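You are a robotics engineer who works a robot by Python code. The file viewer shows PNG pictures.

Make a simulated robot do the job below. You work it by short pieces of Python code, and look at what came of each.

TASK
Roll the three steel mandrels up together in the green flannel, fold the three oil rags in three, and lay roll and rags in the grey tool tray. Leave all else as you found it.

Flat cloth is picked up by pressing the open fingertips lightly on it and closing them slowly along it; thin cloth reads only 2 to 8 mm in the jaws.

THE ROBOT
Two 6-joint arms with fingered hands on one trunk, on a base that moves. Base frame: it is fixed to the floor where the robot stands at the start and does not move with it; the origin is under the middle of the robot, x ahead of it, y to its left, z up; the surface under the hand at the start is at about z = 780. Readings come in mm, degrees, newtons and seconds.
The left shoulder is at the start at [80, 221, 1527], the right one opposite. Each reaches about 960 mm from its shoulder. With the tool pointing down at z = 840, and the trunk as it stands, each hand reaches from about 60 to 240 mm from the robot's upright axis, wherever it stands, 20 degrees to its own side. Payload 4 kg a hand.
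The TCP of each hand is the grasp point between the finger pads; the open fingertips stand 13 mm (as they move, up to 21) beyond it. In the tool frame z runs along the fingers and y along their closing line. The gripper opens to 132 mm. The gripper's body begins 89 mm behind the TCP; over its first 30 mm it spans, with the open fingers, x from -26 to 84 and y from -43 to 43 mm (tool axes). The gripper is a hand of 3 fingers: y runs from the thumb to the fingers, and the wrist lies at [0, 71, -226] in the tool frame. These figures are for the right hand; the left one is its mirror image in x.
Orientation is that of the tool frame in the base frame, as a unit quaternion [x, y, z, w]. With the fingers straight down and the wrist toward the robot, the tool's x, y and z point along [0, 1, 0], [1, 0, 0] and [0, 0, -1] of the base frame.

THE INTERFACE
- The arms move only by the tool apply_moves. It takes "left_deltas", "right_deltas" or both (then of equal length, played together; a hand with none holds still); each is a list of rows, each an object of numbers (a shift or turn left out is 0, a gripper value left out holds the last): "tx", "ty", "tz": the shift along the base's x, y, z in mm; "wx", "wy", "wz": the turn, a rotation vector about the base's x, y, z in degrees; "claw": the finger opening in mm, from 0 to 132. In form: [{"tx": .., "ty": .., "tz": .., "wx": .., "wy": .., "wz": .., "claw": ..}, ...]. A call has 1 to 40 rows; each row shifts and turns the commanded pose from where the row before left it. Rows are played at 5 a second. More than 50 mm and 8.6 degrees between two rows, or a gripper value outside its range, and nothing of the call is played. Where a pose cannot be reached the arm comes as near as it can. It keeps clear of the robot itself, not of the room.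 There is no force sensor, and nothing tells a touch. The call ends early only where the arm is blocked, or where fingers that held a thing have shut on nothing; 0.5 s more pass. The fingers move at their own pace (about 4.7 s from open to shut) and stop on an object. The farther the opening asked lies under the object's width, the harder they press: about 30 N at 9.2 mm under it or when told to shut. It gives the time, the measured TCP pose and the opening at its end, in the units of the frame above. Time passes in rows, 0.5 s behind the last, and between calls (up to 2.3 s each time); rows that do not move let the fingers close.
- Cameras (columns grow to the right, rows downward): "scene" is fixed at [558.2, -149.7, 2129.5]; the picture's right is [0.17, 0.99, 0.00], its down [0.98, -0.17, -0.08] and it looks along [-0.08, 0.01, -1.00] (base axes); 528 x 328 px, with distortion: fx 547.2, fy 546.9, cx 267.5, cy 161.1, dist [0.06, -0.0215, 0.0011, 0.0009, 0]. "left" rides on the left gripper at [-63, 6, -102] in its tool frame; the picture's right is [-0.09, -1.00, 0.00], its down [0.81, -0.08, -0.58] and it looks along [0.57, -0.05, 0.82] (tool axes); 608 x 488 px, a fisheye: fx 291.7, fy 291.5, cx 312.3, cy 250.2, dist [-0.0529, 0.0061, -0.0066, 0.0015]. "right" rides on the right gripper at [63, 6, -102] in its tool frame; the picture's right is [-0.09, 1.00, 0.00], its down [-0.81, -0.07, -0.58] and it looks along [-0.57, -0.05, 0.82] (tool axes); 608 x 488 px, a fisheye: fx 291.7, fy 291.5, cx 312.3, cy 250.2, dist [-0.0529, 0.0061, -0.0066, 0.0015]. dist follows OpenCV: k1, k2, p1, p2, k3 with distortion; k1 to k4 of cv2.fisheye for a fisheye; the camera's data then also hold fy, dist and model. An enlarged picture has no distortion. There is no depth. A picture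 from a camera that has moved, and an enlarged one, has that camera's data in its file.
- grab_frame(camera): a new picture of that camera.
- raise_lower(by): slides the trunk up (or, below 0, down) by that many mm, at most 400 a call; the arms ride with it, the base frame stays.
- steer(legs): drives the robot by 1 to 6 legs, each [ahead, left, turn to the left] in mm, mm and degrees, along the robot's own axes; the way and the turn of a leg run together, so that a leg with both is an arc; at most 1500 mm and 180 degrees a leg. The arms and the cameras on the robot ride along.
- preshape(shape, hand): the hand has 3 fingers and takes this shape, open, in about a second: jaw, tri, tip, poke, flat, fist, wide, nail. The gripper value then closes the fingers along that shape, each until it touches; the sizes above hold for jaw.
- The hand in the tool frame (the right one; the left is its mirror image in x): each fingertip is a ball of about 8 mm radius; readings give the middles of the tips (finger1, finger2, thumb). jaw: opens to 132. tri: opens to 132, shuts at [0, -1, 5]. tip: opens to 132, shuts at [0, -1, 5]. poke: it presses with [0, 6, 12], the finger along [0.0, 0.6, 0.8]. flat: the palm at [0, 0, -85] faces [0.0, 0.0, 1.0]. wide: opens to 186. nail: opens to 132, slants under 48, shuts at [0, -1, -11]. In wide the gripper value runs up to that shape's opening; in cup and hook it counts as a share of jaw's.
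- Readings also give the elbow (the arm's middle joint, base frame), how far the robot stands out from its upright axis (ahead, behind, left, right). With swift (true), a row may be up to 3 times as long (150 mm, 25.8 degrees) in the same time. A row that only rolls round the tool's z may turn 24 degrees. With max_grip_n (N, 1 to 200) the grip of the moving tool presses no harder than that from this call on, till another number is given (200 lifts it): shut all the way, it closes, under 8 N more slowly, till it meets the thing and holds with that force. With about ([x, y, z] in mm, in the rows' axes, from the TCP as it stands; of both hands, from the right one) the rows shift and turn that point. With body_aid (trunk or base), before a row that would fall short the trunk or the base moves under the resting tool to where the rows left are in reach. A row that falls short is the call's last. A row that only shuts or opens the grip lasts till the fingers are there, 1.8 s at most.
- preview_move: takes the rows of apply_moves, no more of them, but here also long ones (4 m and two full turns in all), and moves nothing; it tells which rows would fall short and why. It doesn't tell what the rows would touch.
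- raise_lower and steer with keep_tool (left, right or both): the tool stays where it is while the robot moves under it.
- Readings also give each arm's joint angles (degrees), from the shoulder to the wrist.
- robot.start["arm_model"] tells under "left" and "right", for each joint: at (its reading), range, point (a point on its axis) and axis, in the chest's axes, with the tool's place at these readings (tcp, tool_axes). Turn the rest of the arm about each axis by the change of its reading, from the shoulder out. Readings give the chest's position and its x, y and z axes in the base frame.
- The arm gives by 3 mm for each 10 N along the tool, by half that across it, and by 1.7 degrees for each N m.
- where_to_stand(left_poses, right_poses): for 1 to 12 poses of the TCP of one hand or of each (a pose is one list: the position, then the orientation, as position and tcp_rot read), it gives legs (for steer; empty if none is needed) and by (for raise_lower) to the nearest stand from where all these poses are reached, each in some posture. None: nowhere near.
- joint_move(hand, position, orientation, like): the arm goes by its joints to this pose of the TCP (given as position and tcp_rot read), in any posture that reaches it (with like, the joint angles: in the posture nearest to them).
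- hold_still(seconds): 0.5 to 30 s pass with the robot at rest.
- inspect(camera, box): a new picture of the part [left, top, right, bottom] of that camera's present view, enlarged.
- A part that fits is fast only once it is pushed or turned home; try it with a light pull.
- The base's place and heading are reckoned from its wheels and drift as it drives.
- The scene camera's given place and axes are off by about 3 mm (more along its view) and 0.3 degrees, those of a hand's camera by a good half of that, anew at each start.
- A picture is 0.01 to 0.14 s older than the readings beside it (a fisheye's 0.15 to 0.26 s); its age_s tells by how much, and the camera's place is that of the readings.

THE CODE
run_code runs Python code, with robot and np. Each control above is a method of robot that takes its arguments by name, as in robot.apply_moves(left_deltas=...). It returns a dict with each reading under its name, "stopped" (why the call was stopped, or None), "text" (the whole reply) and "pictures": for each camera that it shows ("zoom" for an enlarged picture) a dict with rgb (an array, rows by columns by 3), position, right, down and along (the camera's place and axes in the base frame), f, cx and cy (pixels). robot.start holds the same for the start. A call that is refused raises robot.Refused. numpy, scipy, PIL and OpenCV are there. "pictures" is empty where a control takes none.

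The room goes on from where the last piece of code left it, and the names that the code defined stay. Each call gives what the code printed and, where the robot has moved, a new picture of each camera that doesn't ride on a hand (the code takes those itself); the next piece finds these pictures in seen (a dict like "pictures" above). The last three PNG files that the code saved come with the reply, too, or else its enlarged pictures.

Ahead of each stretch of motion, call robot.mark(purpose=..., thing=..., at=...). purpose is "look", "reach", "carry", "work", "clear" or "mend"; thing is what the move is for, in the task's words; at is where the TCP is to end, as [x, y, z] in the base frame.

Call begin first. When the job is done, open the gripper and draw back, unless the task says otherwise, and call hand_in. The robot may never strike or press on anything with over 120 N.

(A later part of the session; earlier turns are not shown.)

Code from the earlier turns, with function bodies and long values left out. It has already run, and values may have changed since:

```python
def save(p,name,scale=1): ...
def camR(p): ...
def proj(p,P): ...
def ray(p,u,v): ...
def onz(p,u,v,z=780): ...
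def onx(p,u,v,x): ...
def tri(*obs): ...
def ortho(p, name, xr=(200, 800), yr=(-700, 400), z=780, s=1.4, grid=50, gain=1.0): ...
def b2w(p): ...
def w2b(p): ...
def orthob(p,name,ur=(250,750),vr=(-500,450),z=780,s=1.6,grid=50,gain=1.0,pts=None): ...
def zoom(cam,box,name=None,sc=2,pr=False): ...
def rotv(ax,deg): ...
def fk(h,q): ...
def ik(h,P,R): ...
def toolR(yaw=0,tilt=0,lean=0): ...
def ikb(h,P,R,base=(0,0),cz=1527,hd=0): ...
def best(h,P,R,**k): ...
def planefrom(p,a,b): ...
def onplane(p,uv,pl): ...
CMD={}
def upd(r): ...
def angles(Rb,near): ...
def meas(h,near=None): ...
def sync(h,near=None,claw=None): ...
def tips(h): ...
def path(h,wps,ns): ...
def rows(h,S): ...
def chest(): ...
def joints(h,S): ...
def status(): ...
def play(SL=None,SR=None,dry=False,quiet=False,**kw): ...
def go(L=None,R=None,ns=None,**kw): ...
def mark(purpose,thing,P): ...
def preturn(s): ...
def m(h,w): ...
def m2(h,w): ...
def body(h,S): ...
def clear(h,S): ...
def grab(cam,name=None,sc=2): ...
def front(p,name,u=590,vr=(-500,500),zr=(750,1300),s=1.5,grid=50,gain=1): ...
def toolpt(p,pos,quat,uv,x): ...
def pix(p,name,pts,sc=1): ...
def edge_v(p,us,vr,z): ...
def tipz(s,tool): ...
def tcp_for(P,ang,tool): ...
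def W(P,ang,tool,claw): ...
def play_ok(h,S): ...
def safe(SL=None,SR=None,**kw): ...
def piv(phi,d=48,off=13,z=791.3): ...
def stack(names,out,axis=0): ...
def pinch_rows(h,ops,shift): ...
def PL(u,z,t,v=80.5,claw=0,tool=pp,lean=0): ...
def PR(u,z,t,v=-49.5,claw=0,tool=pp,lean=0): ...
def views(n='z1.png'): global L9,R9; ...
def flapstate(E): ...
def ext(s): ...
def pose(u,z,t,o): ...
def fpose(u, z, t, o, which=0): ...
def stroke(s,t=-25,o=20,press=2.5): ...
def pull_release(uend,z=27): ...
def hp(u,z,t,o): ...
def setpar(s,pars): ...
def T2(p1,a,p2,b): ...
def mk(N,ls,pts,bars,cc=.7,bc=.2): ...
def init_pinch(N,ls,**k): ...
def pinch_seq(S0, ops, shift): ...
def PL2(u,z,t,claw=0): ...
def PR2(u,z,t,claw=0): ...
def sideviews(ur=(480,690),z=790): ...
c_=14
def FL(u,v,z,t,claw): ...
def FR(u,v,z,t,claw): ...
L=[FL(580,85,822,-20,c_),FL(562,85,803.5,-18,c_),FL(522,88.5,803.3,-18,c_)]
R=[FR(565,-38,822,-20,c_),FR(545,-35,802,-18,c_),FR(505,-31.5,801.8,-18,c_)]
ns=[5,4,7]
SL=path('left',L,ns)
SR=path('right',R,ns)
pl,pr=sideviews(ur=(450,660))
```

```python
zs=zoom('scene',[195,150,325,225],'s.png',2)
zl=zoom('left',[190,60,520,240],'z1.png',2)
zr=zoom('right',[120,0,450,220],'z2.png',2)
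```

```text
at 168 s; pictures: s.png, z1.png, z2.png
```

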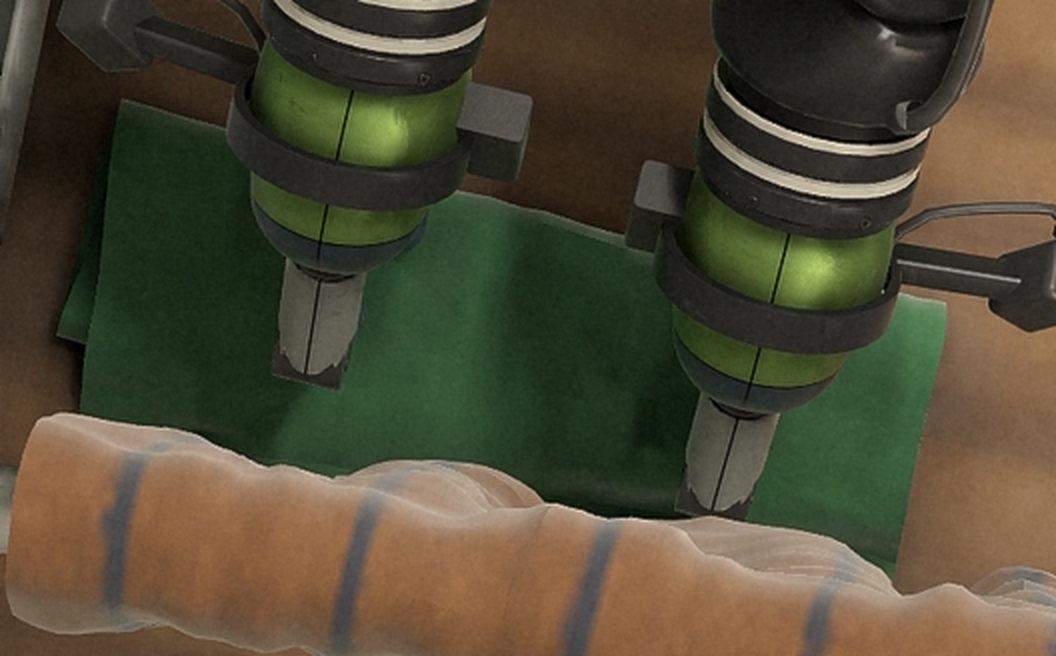

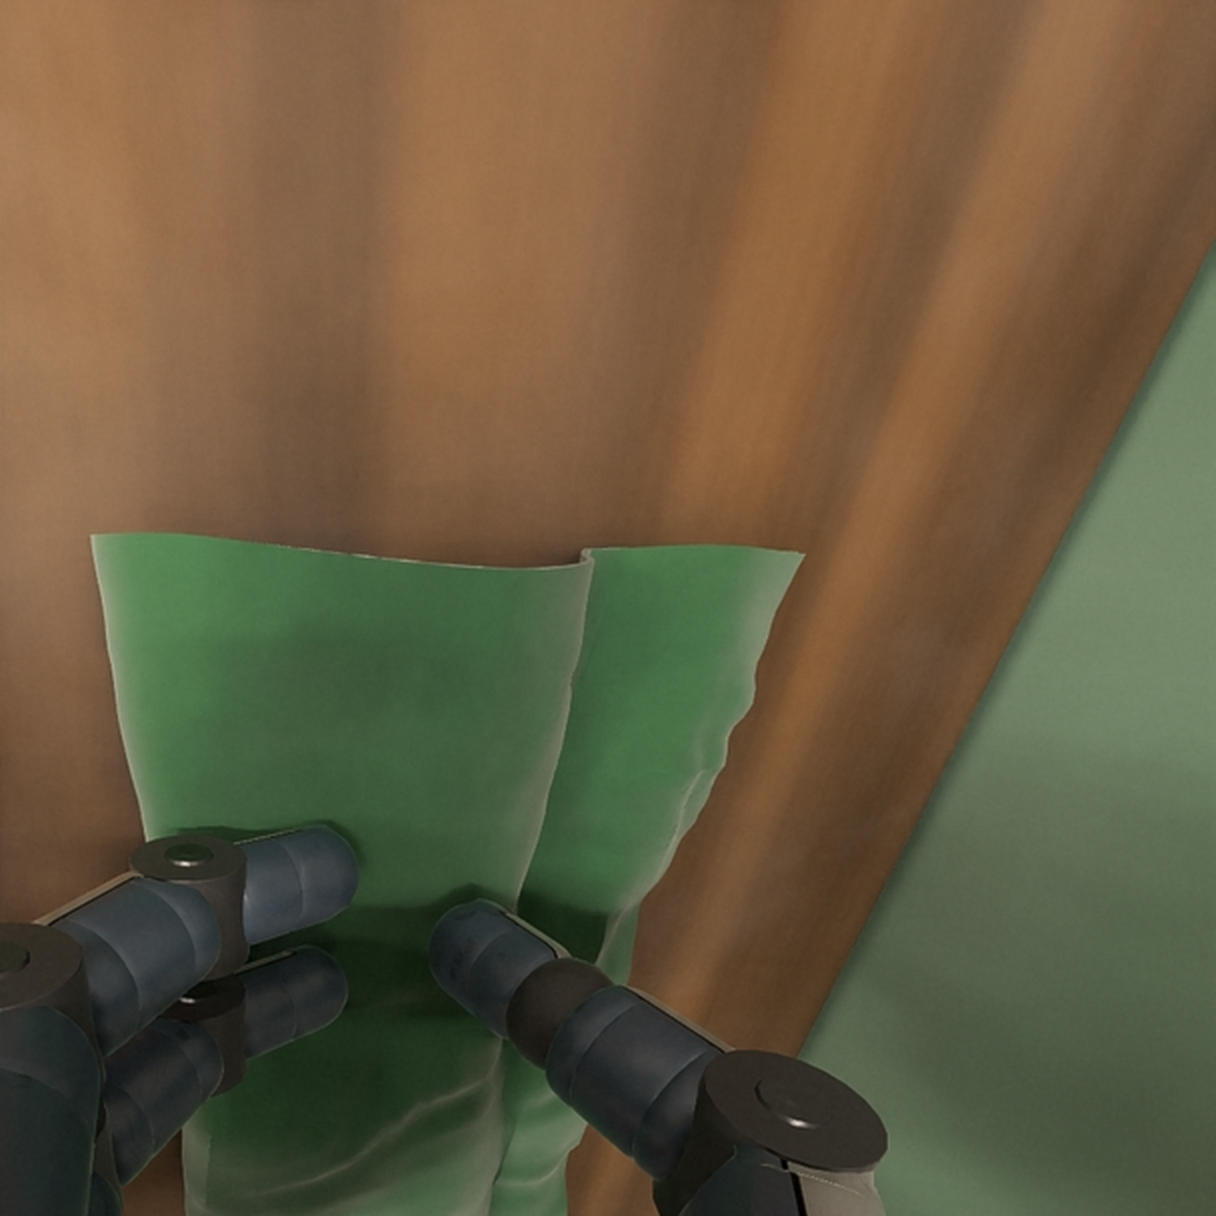

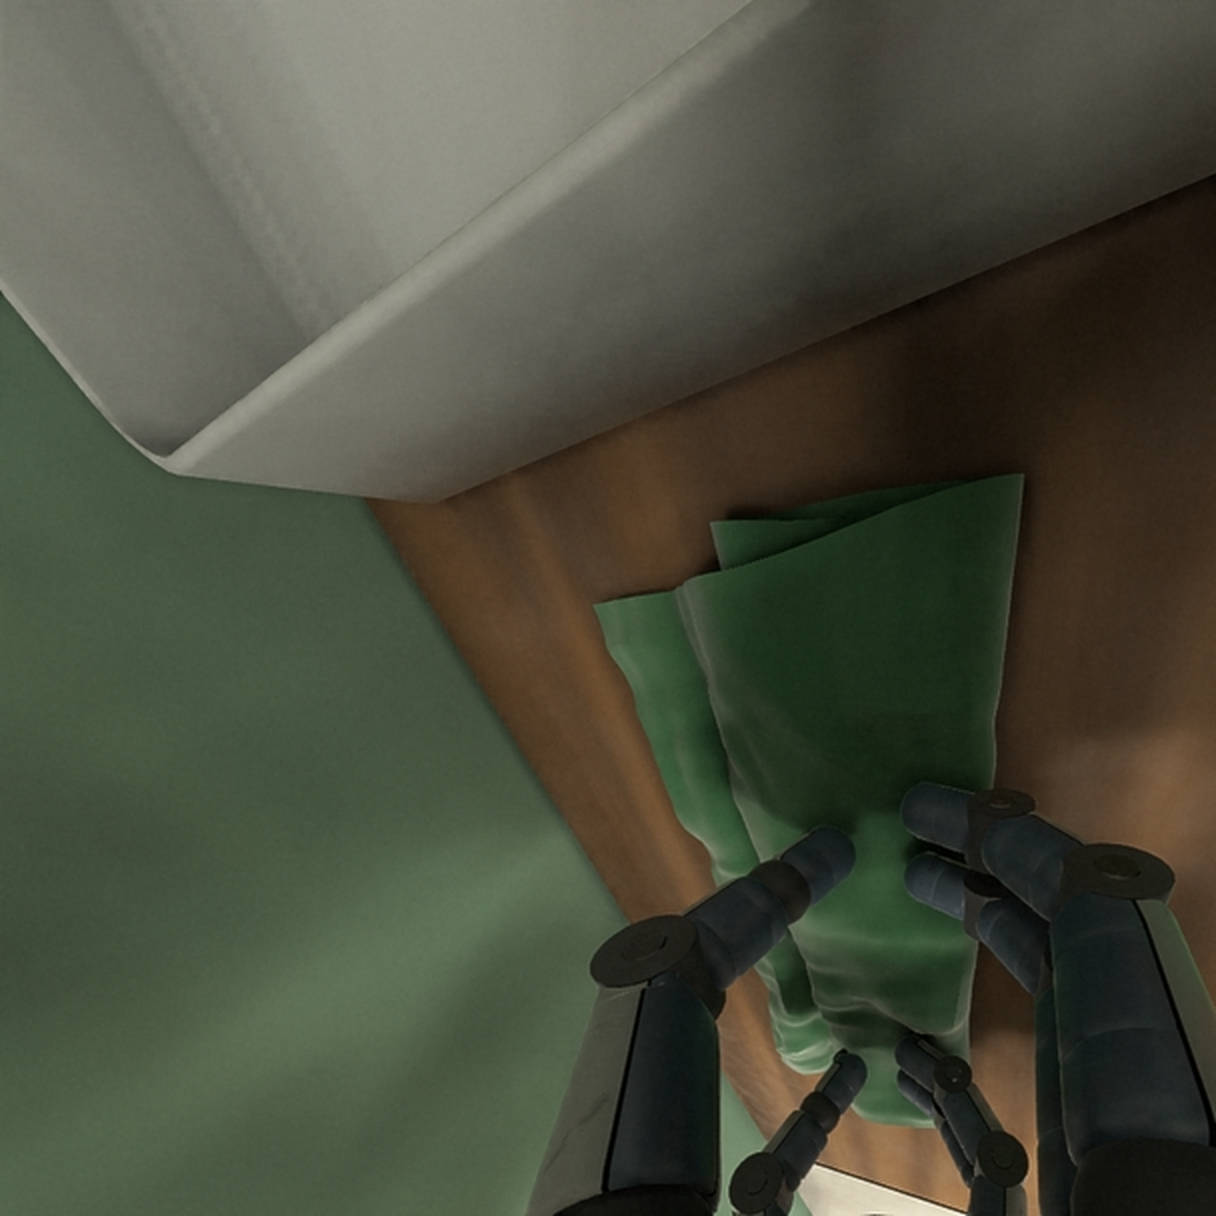

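```python
for tgt in ([545,125,830,-184,-18,35,14],[545,115,828,-184,-18,45,14],[545,150,822,-184,-18,25,14],[545,175,815,-184,-18,10,14]):
    S=path('left',[np.array([535,90,828,-184,-18,3,14.]),np.array(tgt,float)],[2,7])
    J=joints('left',S); Rm=toolR(*tgt[3:6])
    cam=np.array(tgt[:3])+w2b(Rm@np.array([-63,6,-102.])) if False else None
    print(tgt,np.round(J[-1][0]),round(min(j[1] for j in J)),round(max(j[2] for j in J),1)); clear('left',S)
print(np.round(toolR(-184,-18,35),2))
```

```text
[545, 125, 830, -184, -18, 35, 14] [  7.   2.  64. -98.  36. -61.] -4 149.0
left elbow min [  94.  212. 1151.] max [ 133.  227. 1154.] | wrist min [399. 102. 984.] max [ 430.  263. 1020.]
[545, 115, 828, -184, -18, 45, 14] [ 10.   7.  53. -87.  45. -69.] 2 147.1
left elbow min [  96.  212. 1151.] max [ 166.  235. 1160.] | wrist min [398. 102. 958.] max [ 440.  282. 1020.]
[545, 150, 822, -184, -18, 25, 14] [   6.   -0.   69. -109.   29.  -57.] 2 152.3
left elbow min [  94.  212. 1151.] max [ 117.  224. 1152.] | wrist min [399. 102. 995.] max [ 421.  254. 1020.]
[545, 175, 815, -184, -18, 10, 14] [   1.   -3.   74. -138.   17.  -36.] 0 163.0
left elbow min [  94.  212. 1151.] max [ 103.  221. 1151.] | wrist min [ 399.  103. 1004.] max [ 412.  224. 1020.]
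[[-0.23 -0.95  0.21]
 [-0.8   0.07 -0.59]
 [ 0.55 -0.31 -0.78]]
at 168 s; pictures: none, as the robot has not moved
```

```python
for v in (150,170,190,210):
  for t,yaw in ((-18,-184),(-8,-184),(-8,-170),(0,-165),(-35,-184)):
    tgt=[530,v,806,yaw,t,0,14]
    S=path('left',[np.array([535,95,826,-184,-18,0,14.]),np.array([532,v-15,820,yaw,t,0,14.]),np.array(tgt,float)],[2,5,2])
    J=joints('left',S)
    print(v,t,yaw,np.round(J[-1][0]),round(min(j[1] for j in J)),round(max(j[2] for j in J),1))
```

```text
150 -18 -184 [ -11.   -4.   74.  -26.  -14. -151.] 21 4.0
150 -8 -184 [ -10.   -0.   74.  -11.  -26. -166.] 6 8.1
150 -8 -170 [ -14.    1.   73.  -34.  -33. -134.] 38 4.7
150 0 -165 [ -13.    5.   70.  -27.  -42. -137.] 35 7.2
150 -35 -184 [ -12.   -7.   68. -150.  -16.  -27.] 14 31.8
170 -18 -184 [  -7.   -5.   75.  -14.  -13. -165.] 7 6.3
170 -8 -184 [  -7.   -1.   74.   -5.  -26. -173.] -1 9.7
170 -8 -170 [ -11.    0.   73.  -31.  -31. -139.] 33 4.3
170 0 -165 [ -10.    4.   71.  -25.  -41. -141.] 31 6.9
170 -35 -184 [  -8.   -8.   69. -164.  -15.  -14.] 0 37.8
190 -18 -184 [  -4.   -5.   75. -179.   12.   -1.] -15 176.6
190 -8 -184 [  -4.   -1.   75. -180.   26.   -0.] -16 178.7
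190 -8 -170 [  -8.   -0.   74.  -27.  -30. -144.] 28 3.9
190 0 -165 [  -7.    4.   71.  -23.  -40. -145.] 27 6.6
190 -35 -184 [  -4.   -8.   69.   -1.   14. -179.] -12 175.8
210 -18 -184 [  -0.   -5.   75. -165.   13.  -16.] -12 170.6
210 -8 -184 [  -1.   -1.   75. -174.   26.   -7.] -15 175.8
210 -8 -170 [  -5.   -1.   74.  -23.  -29. -150.] 22 4.0
210 0 -165 [  -4.    4.   72.  -20.  -39. -149.] 23 6.4
210 -35 -184 [   1.   -8.   69.  -17.   15. -165.] -2 161.2
at 168 s; pictures: none, as the robot has not moved
```

```python
S=path('left',[np.array([537,100,828,-182,-17,0,14.]),np.array([548,175,822,-171,-11,0,14.]),np.array([552,205,803,-168,-10,0,14.])],[2,4,3])
mark('look','green flannel: see the layers at the end of the roll',S[-1][:3])
r=safe(S,None)
pl=grab('left'); print(np.round(w2b(pl['position']),1))
save(pl,'z2.png',2)
q=[proj(pl,b2w(np.array([u,148,790.]))) for u in (480,630)]; print(q)
```

```text
left cmd [552.0, 205.0, 803.0, -168.0, -10.0, 0.0, 14.0] 
    meas [552.2, 205.3, 802.9, -168.4, -10.2, -0.1, 15.4] q [-6.0, 1.9, 0.0, 70.3, -31.3, -26.8, -140.1] 
    tips [[536.4, 214.7, 795.5], [541.7, 190.1, 795.3], [568.0, 208.9, 801.8]]
right cmd [517.7, -32.4, 811.2, 176.0, -18.0, 0.0, 14.0] 
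    meas [517.2, -32.1, 811.6, 176.2, -18.1, 0.2, 13.2] q [-33.6, 1.5, 0.0, 69.2, -62.0, -35.9, -101.4] 
    tips [[503.5, -43.0, 802.5], [505.1, -19.3, 802.7], [533.9, -32.7, 812.4]]
t 170.4 chest [2.9, -0.5, 1527.2] base [-2.6, -0.8, -20.8] stopped None
[516.8 262.2 902.7]
[array([[151.53610053, 290.32428487]]), array([[393.69525881, 314.20185223]])]
at 170 s; pictures: scene, z2.png
```

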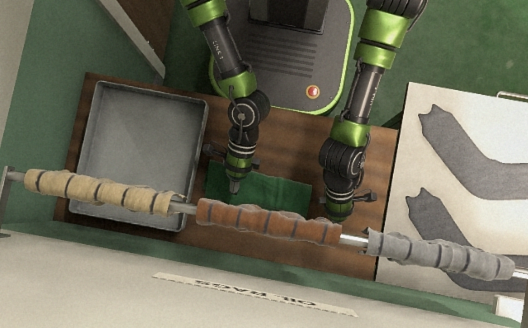

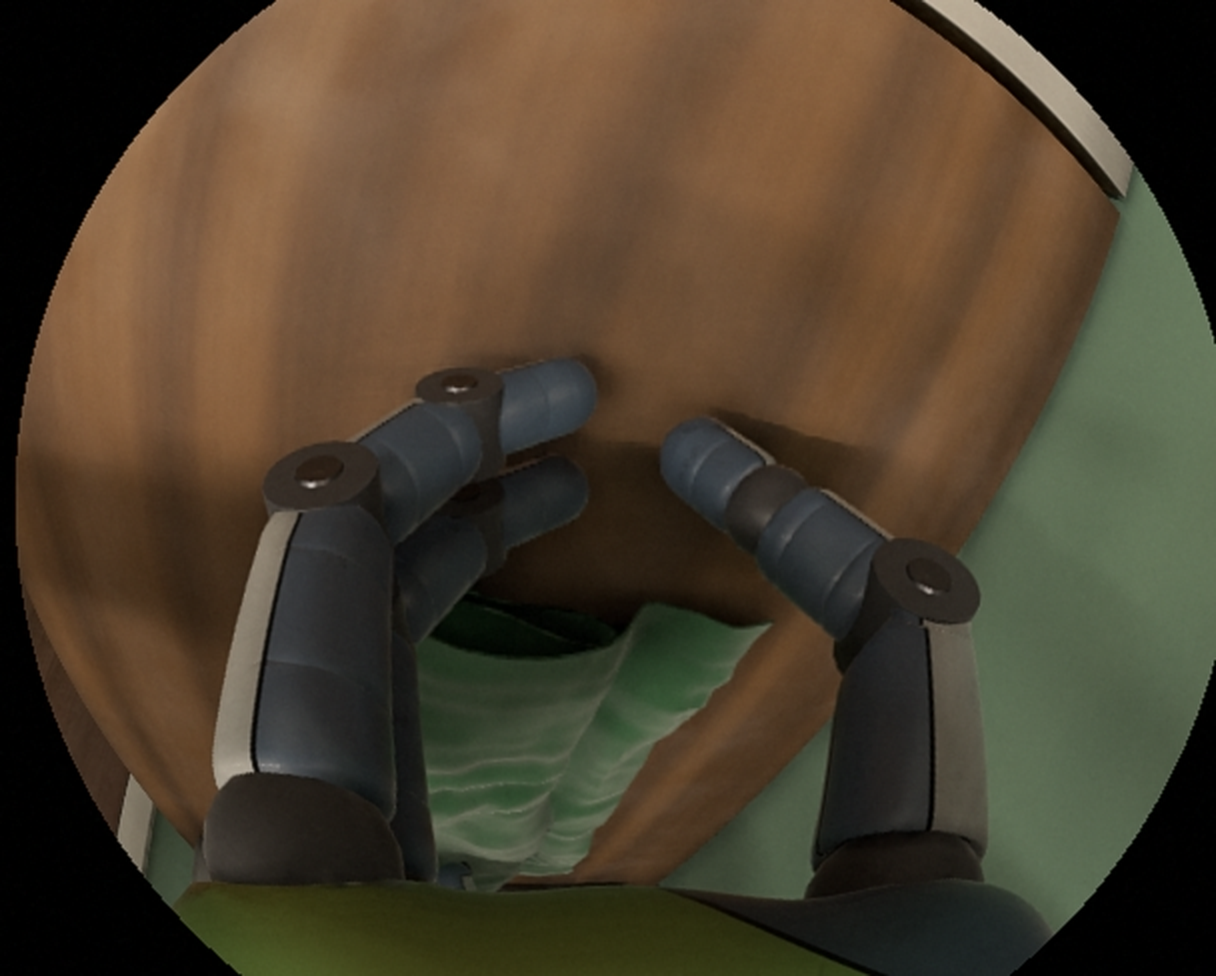

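```python
zl=zoom('left',[190,260,400,380])
from PIL import Image, ImageDraw
import cv2
def sidev(p,name,v,ur,zr,s=7,gain=2.0,gam=0.6):
    us=np.arange(ur[0],ur[1],1/s); zs_=np.arange(zr[1],zr[0],-1/s)
    U,Z=np.meshgrid(us,zs_); Pb=np.stack([U.ravel(),np.full(U.size,v),Z.ravel()],1)
    Pw=Pb@np.array([b2w(np.array(e,float)) for e in np.eye(3)])
    q=proj(p,Pw).reshape(*U.shape,2).astype(np.float32)
    im=cv2.remap(p['rgb'],q[...,0],q[...,1],cv2.INTER_CUBIC)
    im=np.clip(255*(im/255*gain)**gam,0,255).astype(np.uint8); I=Image.fromarray(im); d=ImageDraw.Draw(I)
    for u in range(int(np.ceil(ur[0]/10)*10),int(ur[1]),10):
        d.line([((u-ur[0])*s,0),((u-ur[0])*s,8)],fill='yellow'); d.text(((u-ur[0])*s+2,8),str(u),fill='yellow')
    for z in range(int(np.ceil(zr[0]/10)*10),int(zr[1]),10):
        d.line([(0,(zr[1]-z)*s),(8,(zr[1]-z)*s)],fill='yellow'); d.text((10,(zr[1]-z)*s-4),str(z),fill='yellow')
    I.save(name)
sidev(zl,'o.png',146,(490,640),(765,830),s=8,gain=1.6)
pz=zoom('scene',[180,120,340,230])
orthob(pz,'s.png',ur=(440,620),vr=(-170,190),z=790,s=2.8,grid=20,gain=1.3)
```

```text
at 170 s; pictures: o.png, s.png
```

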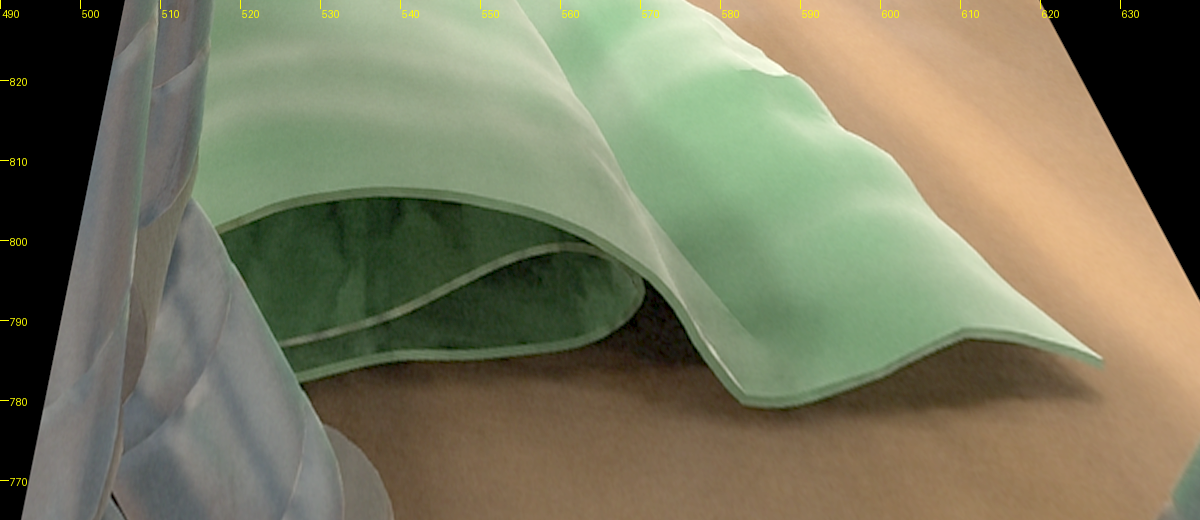

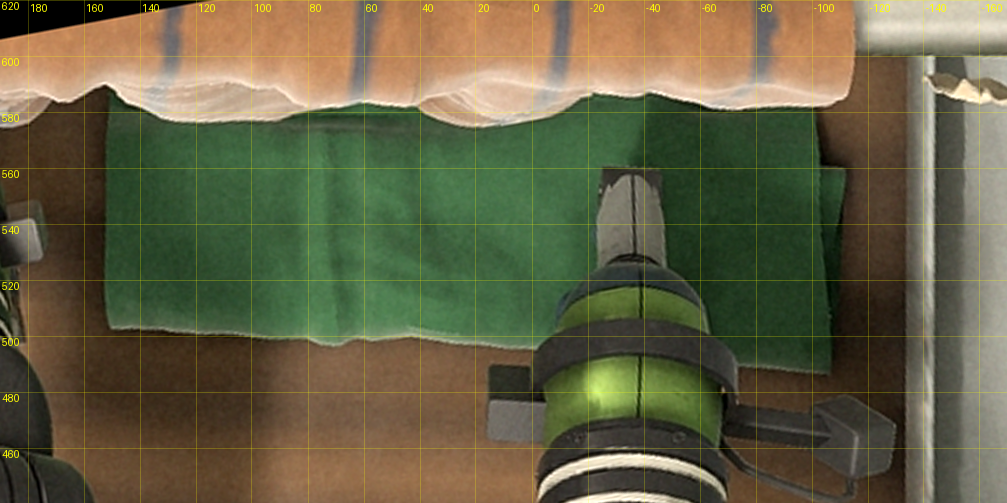

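```python
c_=14
L=[np.array([560,170,828,-173,-10,0,c_]),FL(596,100,815,-8,c_),FL(596,93,788.6,-8,c_),FL(640,90,788.6,-14,c_),FL(638,90,820,-14,c_)]
R=[FR(515,-32,824,-16,c_),FR(585,-41,820,-8,c_),FR(592,-42,788.4,-8,c_),FR(643,-46,788.4,-14,c_),FR(641,-46,820,-14,c_)]
ns=[3,5,4,7,3]
SL=path('left',L,ns); SR=path('right',R,ns)
clear('left',SL); clear('right',SR)
mark('work','green flannel: draw the outer turn snug',SL[-1][:3])
r=safe(SL,SR)
pl,pr=sideviews(ur=(480,690))
pz=zoom('scene',[180,120,340,230])
orthob(pz,'s.png',ur=(440,620),vr=(-170,190),z=790,s=2.8,grid=20,gain=1.3)
```

```text
left elbow min [ 130.  172. 1154.] max [ 261.  215. 1200.] | wrist min [446.  98. 999.] max [ 530.  178. 1038.]
right elbow min [ 121. -194. 1154.] max [ 304. -131. 1237.] | wrist min [384. -39. 999.] max [ 534.  -24. 1041.]
left cmd [651.3, 89.1, 828.5, -184.0, -14.0, 0.0, 14.0] 
    meas [652.1, 88.4, 828.4, -184.3, -14.0, -0.2, 14.6] q [-15.5, 18.2, 0.0, 52.1, -29.9, -19.0, -145.0] 
    tips [[639.7, 101.4, 818.3], [638.3, 76.7, 819.9], [668.4, 87.6, 828.3]]
right cmd [654.3, -46.9, 828.5, 176.0, -14.0, 0.0, 14.0] 
    meas [654.6, -46.9, 828.1, 175.7, -13.9, -0.1, 14.9] q [-22.2, 23.4, 0.0, 44.1, -53.5, -26.5, -113.2] 
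    tips [[640.1, -57.6, 820.0], [641.9, -33.9, 820.2], [671.3, -47.6, 827.7]]
t 175.4 chest [4.6, -1.5, 1527.2] base [-2.5, -0.8, -20.8] stopped None
at 175 s; pictures: scene, or.png, o.png, s.png
```

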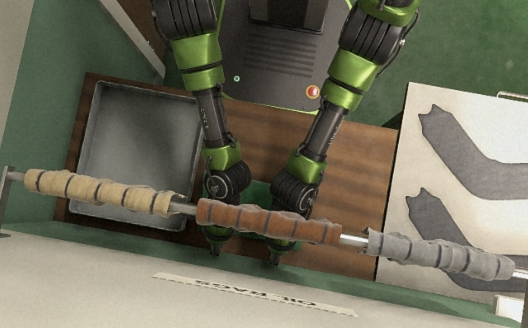

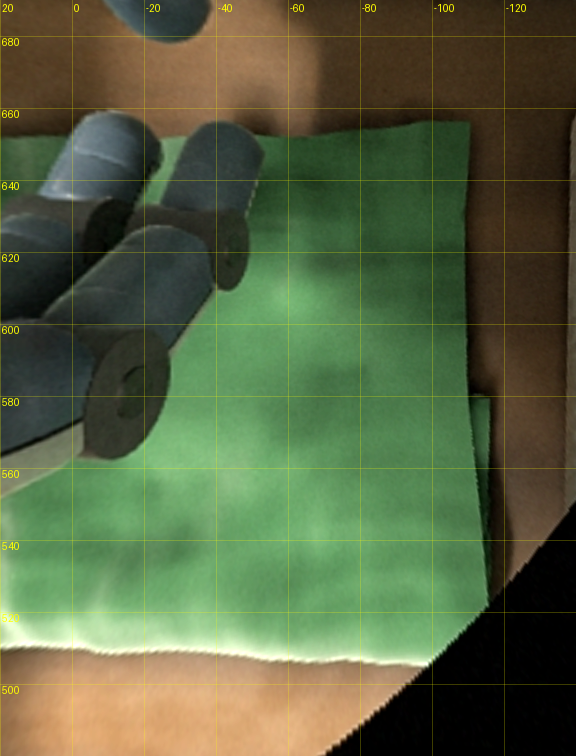

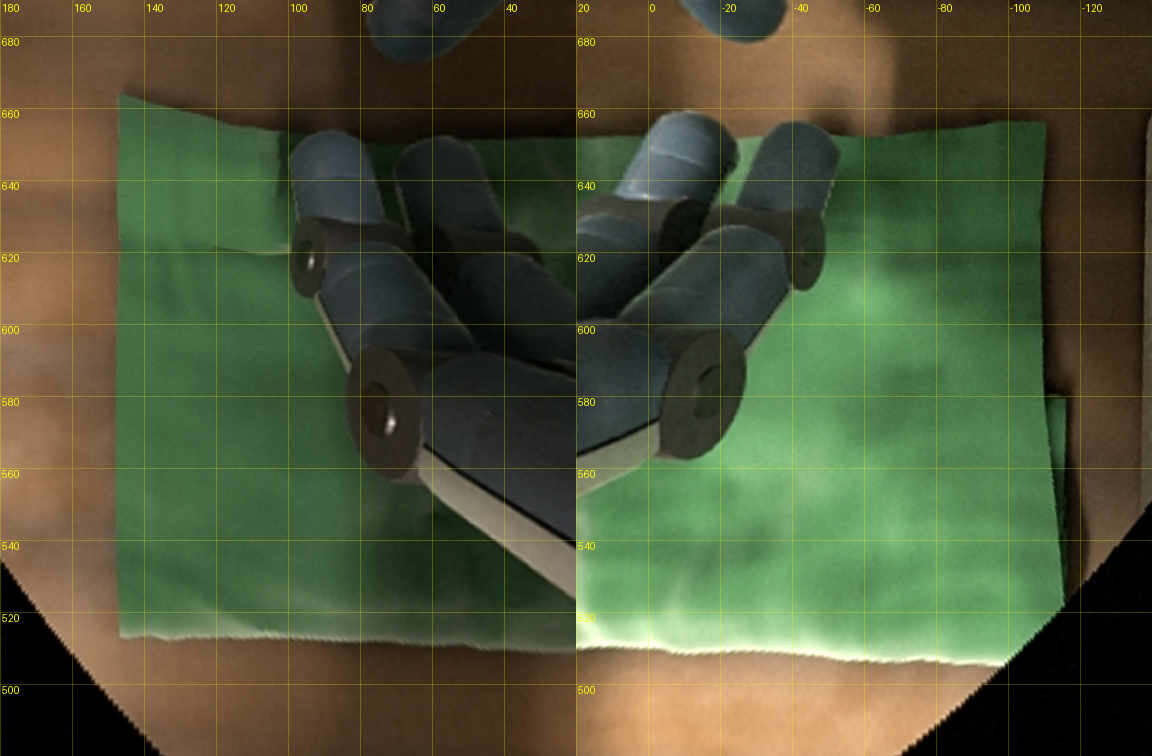

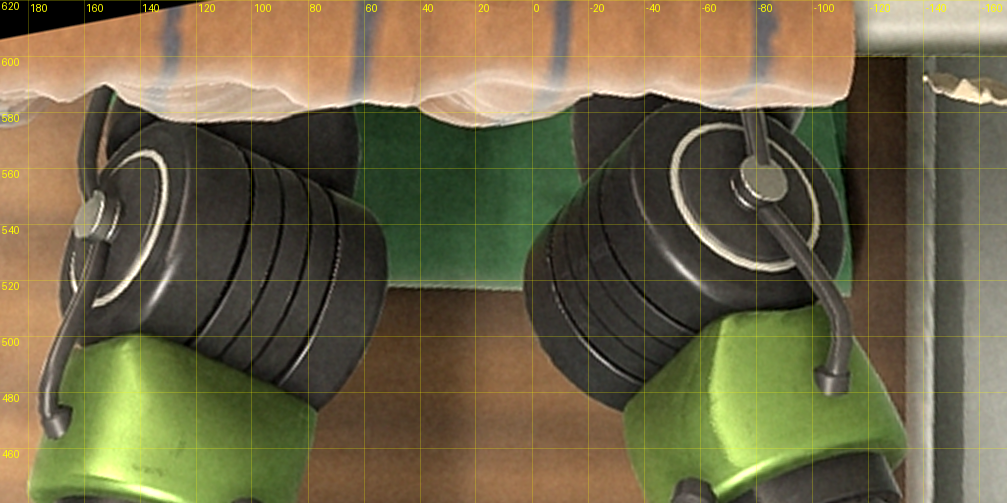

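```python
L0=np.array([624,91,793.3,-182,-1.5,0,26.]); R0=np.array([624,-46,793.1,178,-1.5,0,26.])
ops=[22,18,15,12,0,0,0]
SL=np.vstack([path('left',[L0+[2,0,16,0,-3,0,0],L0],[4,3]),pinch_seq(L0,ops,0.8)]); SR=np.vstack([path('right',[R0+[2,0,16,0,-3,0,0],R0],[4,3]),pinch_seq(R0,ops,0.8)])
clear('left',SL); clear('right',SR)
for h,S in (('left',SL),('right',SR)):
    J=joints(h,S); print(np.round(J[-1][0]), np.round(min(j[1] for j in J)), np.round(max(j[2] for j in J),1))
```

```text
left elbow min [ 232.  170. 1183.] max [ 268.  179. 1203.] | wrist min [ 529.   94. 1017.] max [ 548.   97. 1031.]
right elbow min [ 253. -153. 1198.] max [ 290. -142. 1223.] | wrist min [ 532.  -44. 1017.] max [ 548.  -40. 1031.]
[ -15.   23.   42.  -21.  -26. -151.] 21.0 3.7
[ -21.   28.   34.  -35.  -27. -130.] 27.0 6.5
at 175 s; pictures: none, as the robot has not moved
```

```python
mark('reach','green flannel: tail',SL[-1][:3])
r=safe(SL,SR,max_grip_n=15)
views()
```

```text
left cmd [615.2, 91.3, 793.3, -182.0, -1.5, 0.0, 0.0] 
    meas [615.1, 90.9, 792.9, -182.3, -1.7, -0.0, 8.4] q [-15.5, 22.3, 0.0, 43.1, -20.4, -25.9, -151.5] 
    tips [[608.3, 102.7, 789.4], [607.7, 79.0, 790.0], [620.4, 91.1, 792.1]]
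right cmd [615.2, -45.7, 793.1, 178.0, -1.5, 0.0, 0.0] 
    meas [615.1, -45.6, 793.2, 178.0, -1.3, -0.3, 5.1] q [-21.3, 27.1, 0.0, 35.3, -34.1, -27.5, -131.0] 
    tips [[610.3, -56.3, 790.9], [610.3, -33.6, 790.4], [617.5, -45.5, 792.6]]
t 178.8 chest [3.9, -1.2, 1527.2] base [-2.6, -0.8, -20.8] stopped None
at 179 s; pictures: scene, z1.png, z2.png
```

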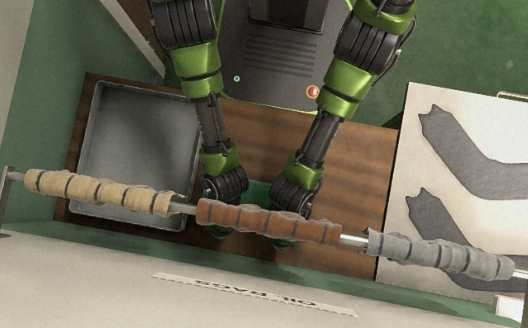

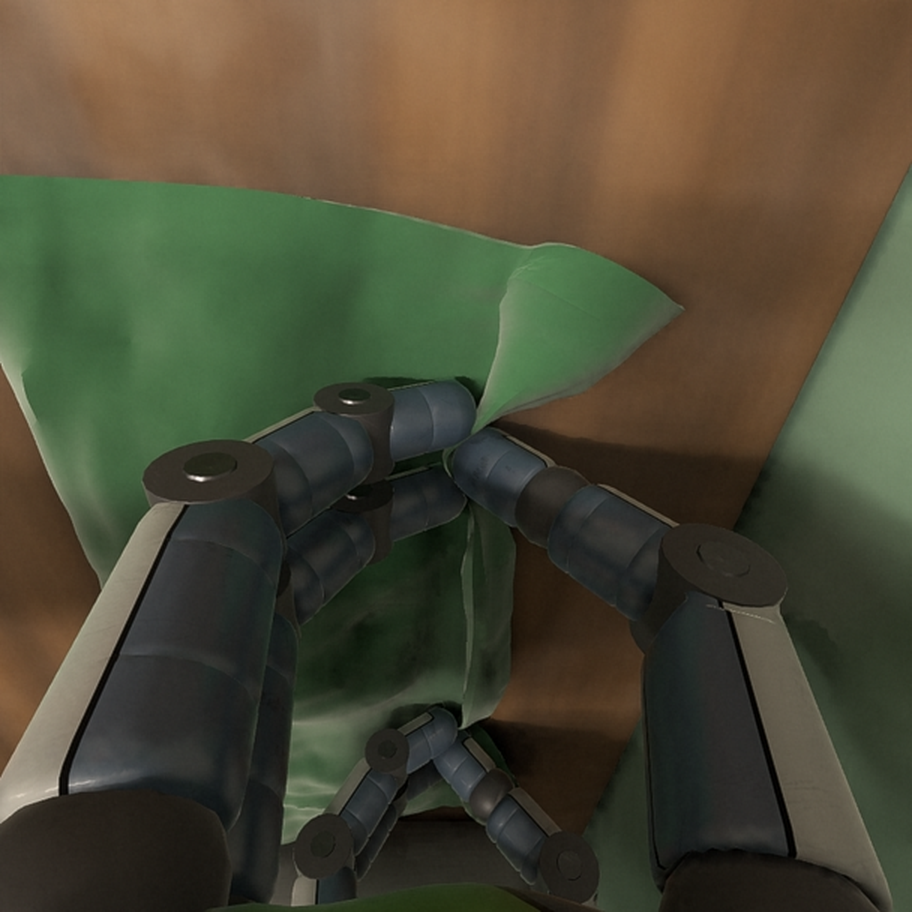

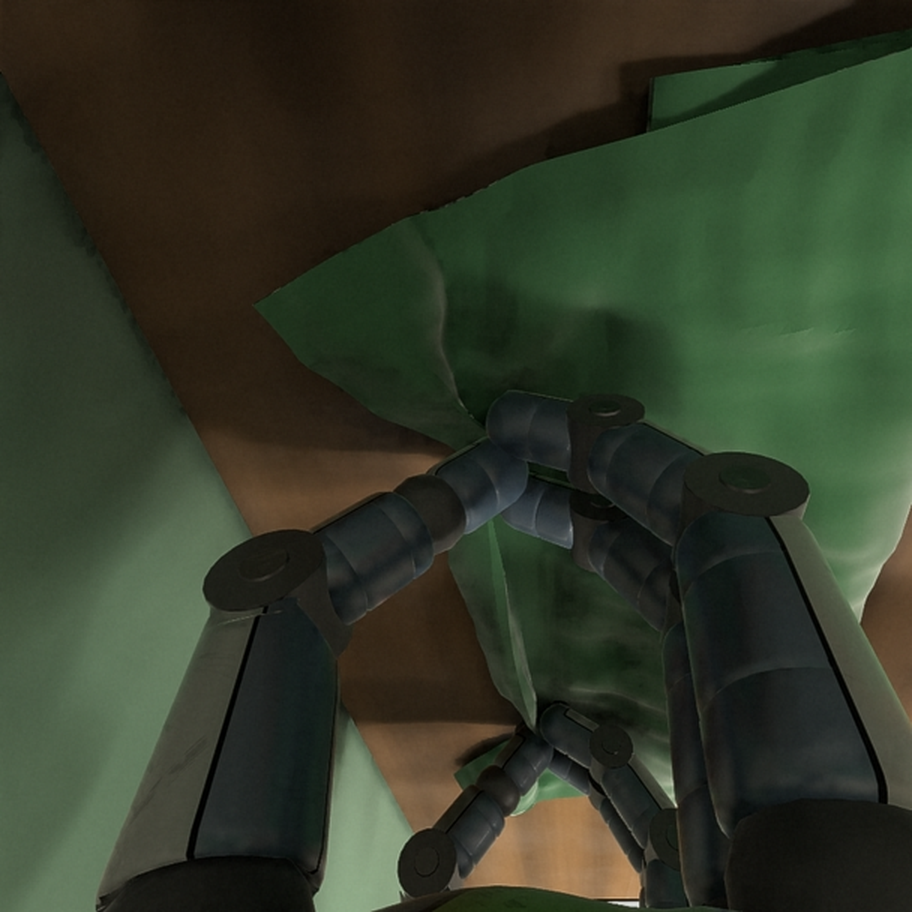

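```python
pts=[(610,815,-3),(592,852,-3),(563,876,-3),(540,884,-3)]
L=[PL(u,z,t,v=91+(615-u)*0.03) for u,z,t in pts]; R=[PR(u+3,z,t,v=-45.7+(615-u)*0.03) for u,z,t in pts]
ns=[3,3,3,3]
SL=path('left',L,ns); SR=path('right',R,ns)
clear('left',SL); clear('right',SR)
mark('work','green flannel: lift the outer turn to tighten the roll',SL[-1][:3])
r=safe(SL,SR)
pl,pr=sideviews(ur=(470,660),z=795)
views()
```

```text
left elbow min [ 134.  174. 1154.] max [ 249.  203. 1193.] | wrist min [ 458.   94. 1021.] max [ 537.   96. 1109.]
right elbow min [ 149. -188. 1158.] max [ 267. -148. 1207.] | wrist min [ 456.  -44. 1020.] max [ 536.  -41. 1109.]
STOPPED stopped in row 12 (right hand): the held thing left the tool; the commanded pose is now the measured one
time_s: 181.8
left_position: [538.4, -101.1, 887.4]
left_tcp_rot: [-0.554, 0.832, -0.019, 0.017]
left_opening: 8.4
left_shape: jaw
left_fingertips: [[-11.5, 7.4, 3.3], [12.2, 7.0, 2.7], [-0.4, -5.3, 1.0]]
left_joint angles: [-18.5, 2.6, 0.0, 86.3, -15.2, -48.1, -157.9]
left_elbow: [195.0, 144.0, 1154.0]
right_position: [488.5, -227.8, 887.6]
right_tcp_rot: [-0.555, 0.831, -0.019, 0.014]
right_opening: 0.0
right_shape: jaw
right_fingertips: [[12.4, 6.2, 5.0], [-12.1, 5.5, 5.1], [-0.2, -4.7, 3.1]]
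right_joint angles: [-25.8, 5.6, 0.0, 82.8, -23.8, -51.6, -143.5]
right_elbow: [72.0, -228.0, 1158.0]
left joints allow a turn about the tool's z of: [0.0, -50.0]
right joints allow a turn about the tool's z of: [50.0, -10.0]
trunk travel left (down, up): [-780.0, 60.0]
robot x, y, heading: [-2.6, -0.8, -20.8]
stands out: [590.0, 290.0, 310.0, 320.0]
chest position: [2.5, -0.8, 1527.2]
chest axes: [[0.9369, -0.3497, -0.0017], [0.3497, 0.9369, -0.0001], [0.0016, -0.0005, 1.0]]
stopped in row 12 (right hand): the held thing left the tool; the commanded pose is now the measured one
left cmd [540.3, 93.2, 887.0, -182.0, -3.0, 0.0, 0.0] 
    meas [539.9, 92.9, 887.4, -182.3, -2.9, -0.4, 8.4] q [-18.5, 2.6, 0.0, 86.3, -15.2, -48.1, -157.9] 
    tips [[533.1, 104.7, 883.8], [532.5, 81.0, 884.3], [545.2, 93.1, 886.7]]
right cmd [538.3, -43.5, 887.0, 178.0, -3.0, 0.0, 0.0] 
    meas [537.3, -43.2, 887.6, 177.9, -2.7, -0.1, 0.0] q [-25.8, 5.6, 0.0, 82.8, -23.8, -51.6, -143.5] 
    tips [[530.9, -55.4, 882.3], [532.5, -30.9, 882.3], [542.1, -43.2, 884.7]]
t 181.8 chest [2.5, -0.8, 1527.2] base [-2.6, -0.8, -20.8] stopped stopped in row 12 (right hand): the held thing left the tool; the commanded pose is now the measured one
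at 182 s; pictures: scene, o.png, z1.png, z2.png
```

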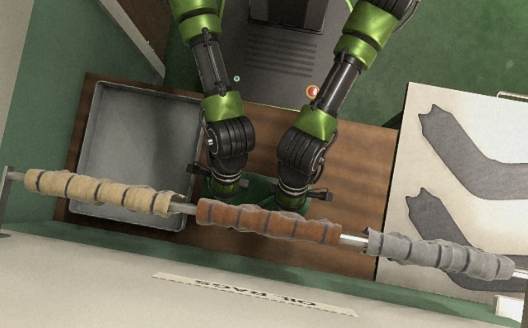

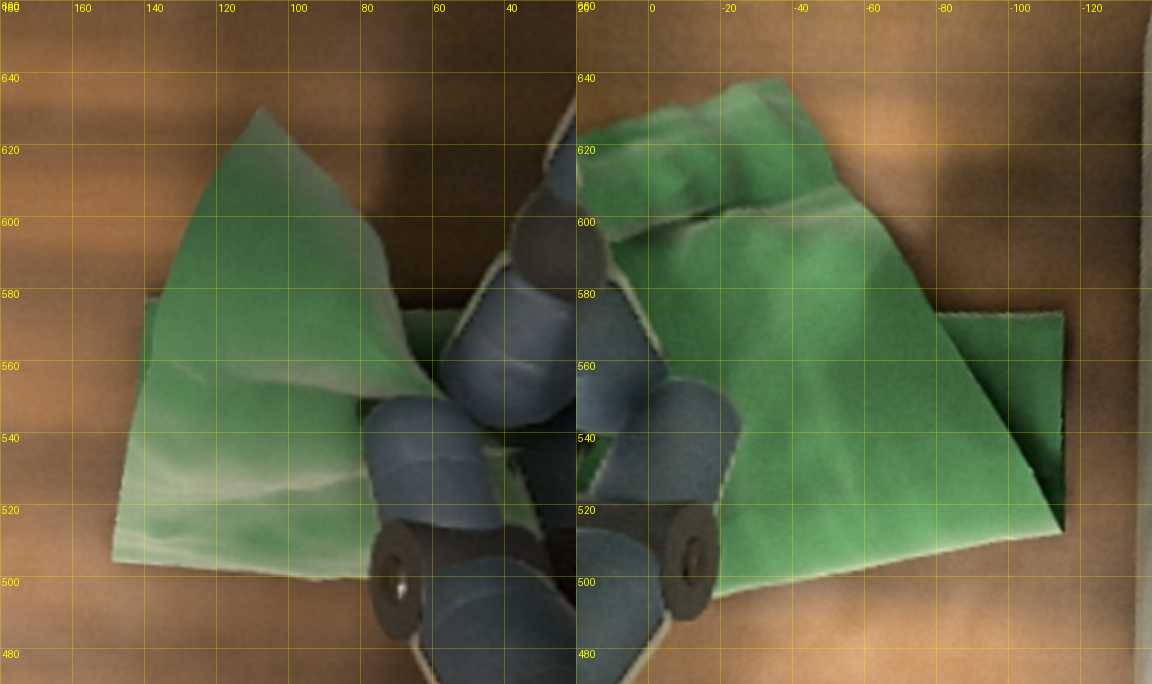

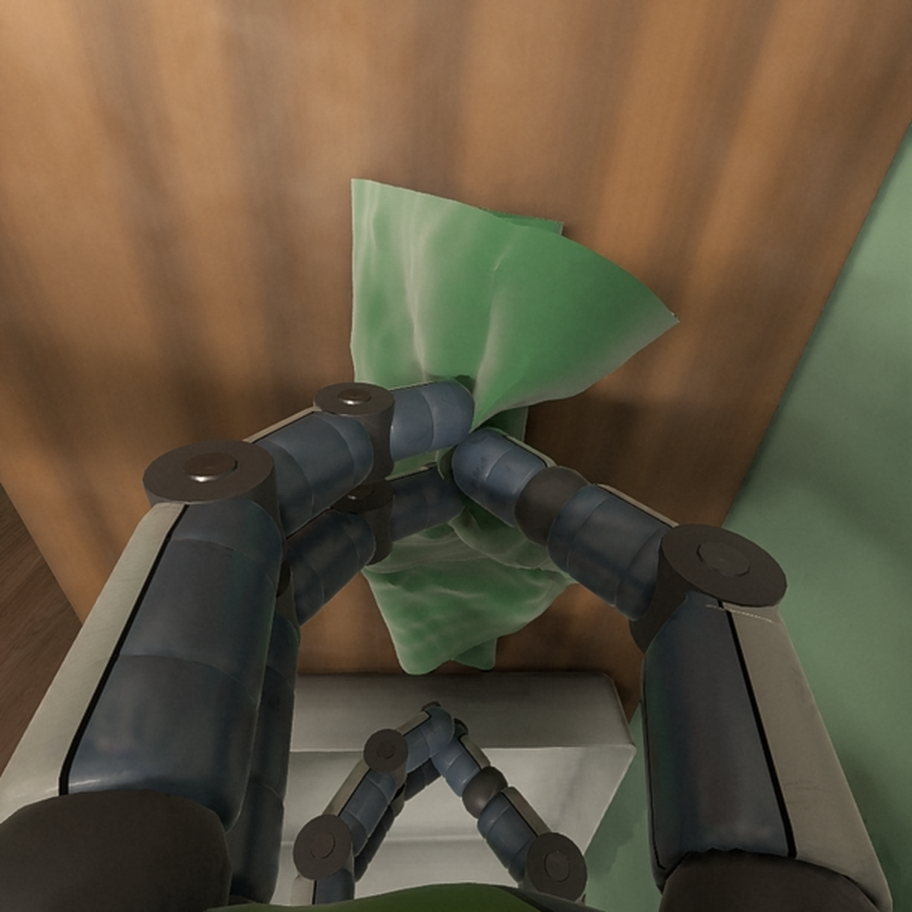

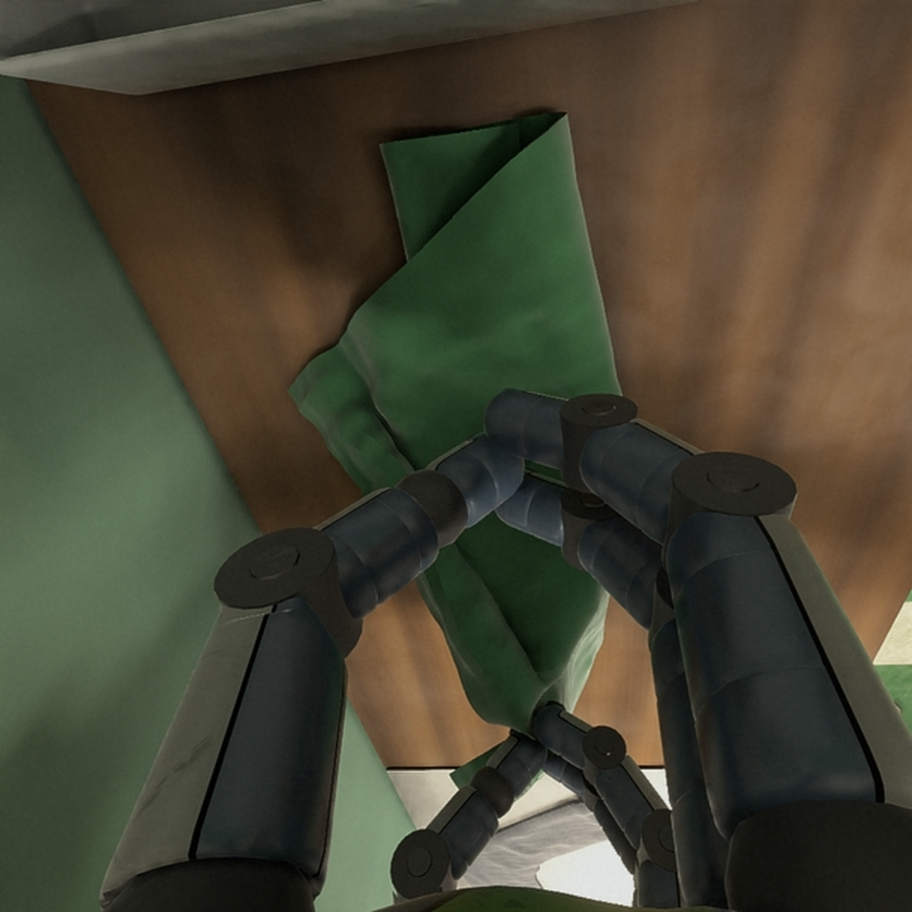

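```python
sync('left',CMD['left'],0); sync('right',CMD['right'],0)
pts=[(565,875,-4),(595,850,-6),(612,818,-8),(615,797,-8)]
L=[PL(u,z,t,v=91+(615-u)*0.03) for u,z,t in pts]+[PL(617,799,-8,v=91,claw=19),PL(612,835,-6,v=90,claw=19)]
R=[np.array([545,-43,880,178,-3,0,6.]),np.array([555,-42,865,178,-3,0,12.]),np.array([562,-40,855,177,-3,0,19.]),np.array([566,-39,850,177,-3,0,19.]),np.array([568,-38,848,177,-3,0,19.]),np.array([568,-38,845,177,-3,0,19.])]
ns=[3,3,3,3,4,4]
SL=path('left',L,ns); SR=path('right',R,ns); SL[12:16,6]=19
mark('mend','green flannel: lay the tail back behind the roll',SL[-1][:3])
r=safe(SL,SR)
pl,pr=sideviews(ur=(480,690),z=790)
views()
```

```text
Traceback (most recent call last):
  File "code9", line 18, in sync
    CMD[h]=meas(h,near); CMD[h][6]=c if claw is None else claw
           ~~~~^^^^^^^^
  File "code9", line 14, in meas
    a=angles(Rb,near if near is not None else CMD[h][3:6])
  File "code9", line 11, in angles
    return least_squares(f,np.array(near,float)).x
           ~~~~~~~~~~~~~^^^^^^^^^^^^^^^^^^^^^^^^
  File "code9", line 10, in <lambda>
    f=lambda a: np.concatenate([Rot.from_matrix(toolR(*a).T@Rb).as_rotvec(),1e-6*(a-np.array(near))])
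                                                ~~~~~^^^^
TypeError: toolR() takes from 0 to 3 positional arguments but 7 were given
at 182 s; pictures: none, as the robot has not moved
```

```python
sync('left',None,0); sync('right',None,0)
print(np.round(CMD['left'],1),np.round(CMD['right'],1))
pts=[(565,875,-4),(595,850,-6),(612,818,-8),(615,797,-8)]
L=[PL(u,z,t,v=91+(615-u)*0.03) for u,z,t in pts]+[PL(617,799,-8,v=91,claw=19),PL(612,835,-6,v=90,claw=19)]
R=[np.array([545,-43,880,178,-3,0,6.]),np.array([555,-42,868,178,-3,0,12.]),np.array([562,-40,858,177,-3,0,19.]),np.array([566,-39,852,177,-3,0,19.]),np.array([568,-38,848,177,-3,0,19.]),np.array([568,-38,845,177,-3,0,19.])]
ns=[3,3,3,3,4,4]
SL=path('left',L,ns); SR=path('right',R,ns); SL[12:16,6]=19
mark('mend','green flannel: lay the tail back behind the roll',SL[-1][:3])
r=safe(SL,SR)
pl,pr=sideviews(ur=(480,690),z=790)
views()
```

```text
[ 5.399e+02  9.290e+01  8.874e+02 -1.823e+02 -2.900e+00 -4.000e-01
  0.000e+00] [ 5.373e+02 -4.320e+01  8.876e+02  1.779e+02 -2.700e+00 -1.000e-01
  0.000e+00]
left cmd [612.2, 90.0, 838.0, -182.0, -6.0, 0.0, 19.0] 
    meas [612.5, 90.1, 837.8, -181.9, -6.2, 0.3, 20.0] q [-16.2, 14.4, 0.0, 62.0, -19.2, -32.4, -153.4] 
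    tips [[596.2, 102.5, 831.2], [596.4, 78.5, 831.1], [632.3, 89.3, 835.2]]
right cmd [568.0, -38.0, 845.0, 177.0, -3.0, 0.0, 19.0] 
    meas [568.3, -37.9, 844.5, 177.0, -3.0, -0.1, 17.3] q [-24.9, 12.2, 0.0, 67.1, -27.7, -43.1, -137.9] 
    tips [[551.4, -48.9, 838.1], [552.8, -25.3, 838.1], [586.6, -39.5, 841.2]]
t 186.3 chest [3.6, -1.2, 1527.2] base [-2.6, -0.8, -20.8] stopped None
at 186 s; pictures: scene, o.png, z1.png, z2.png
```

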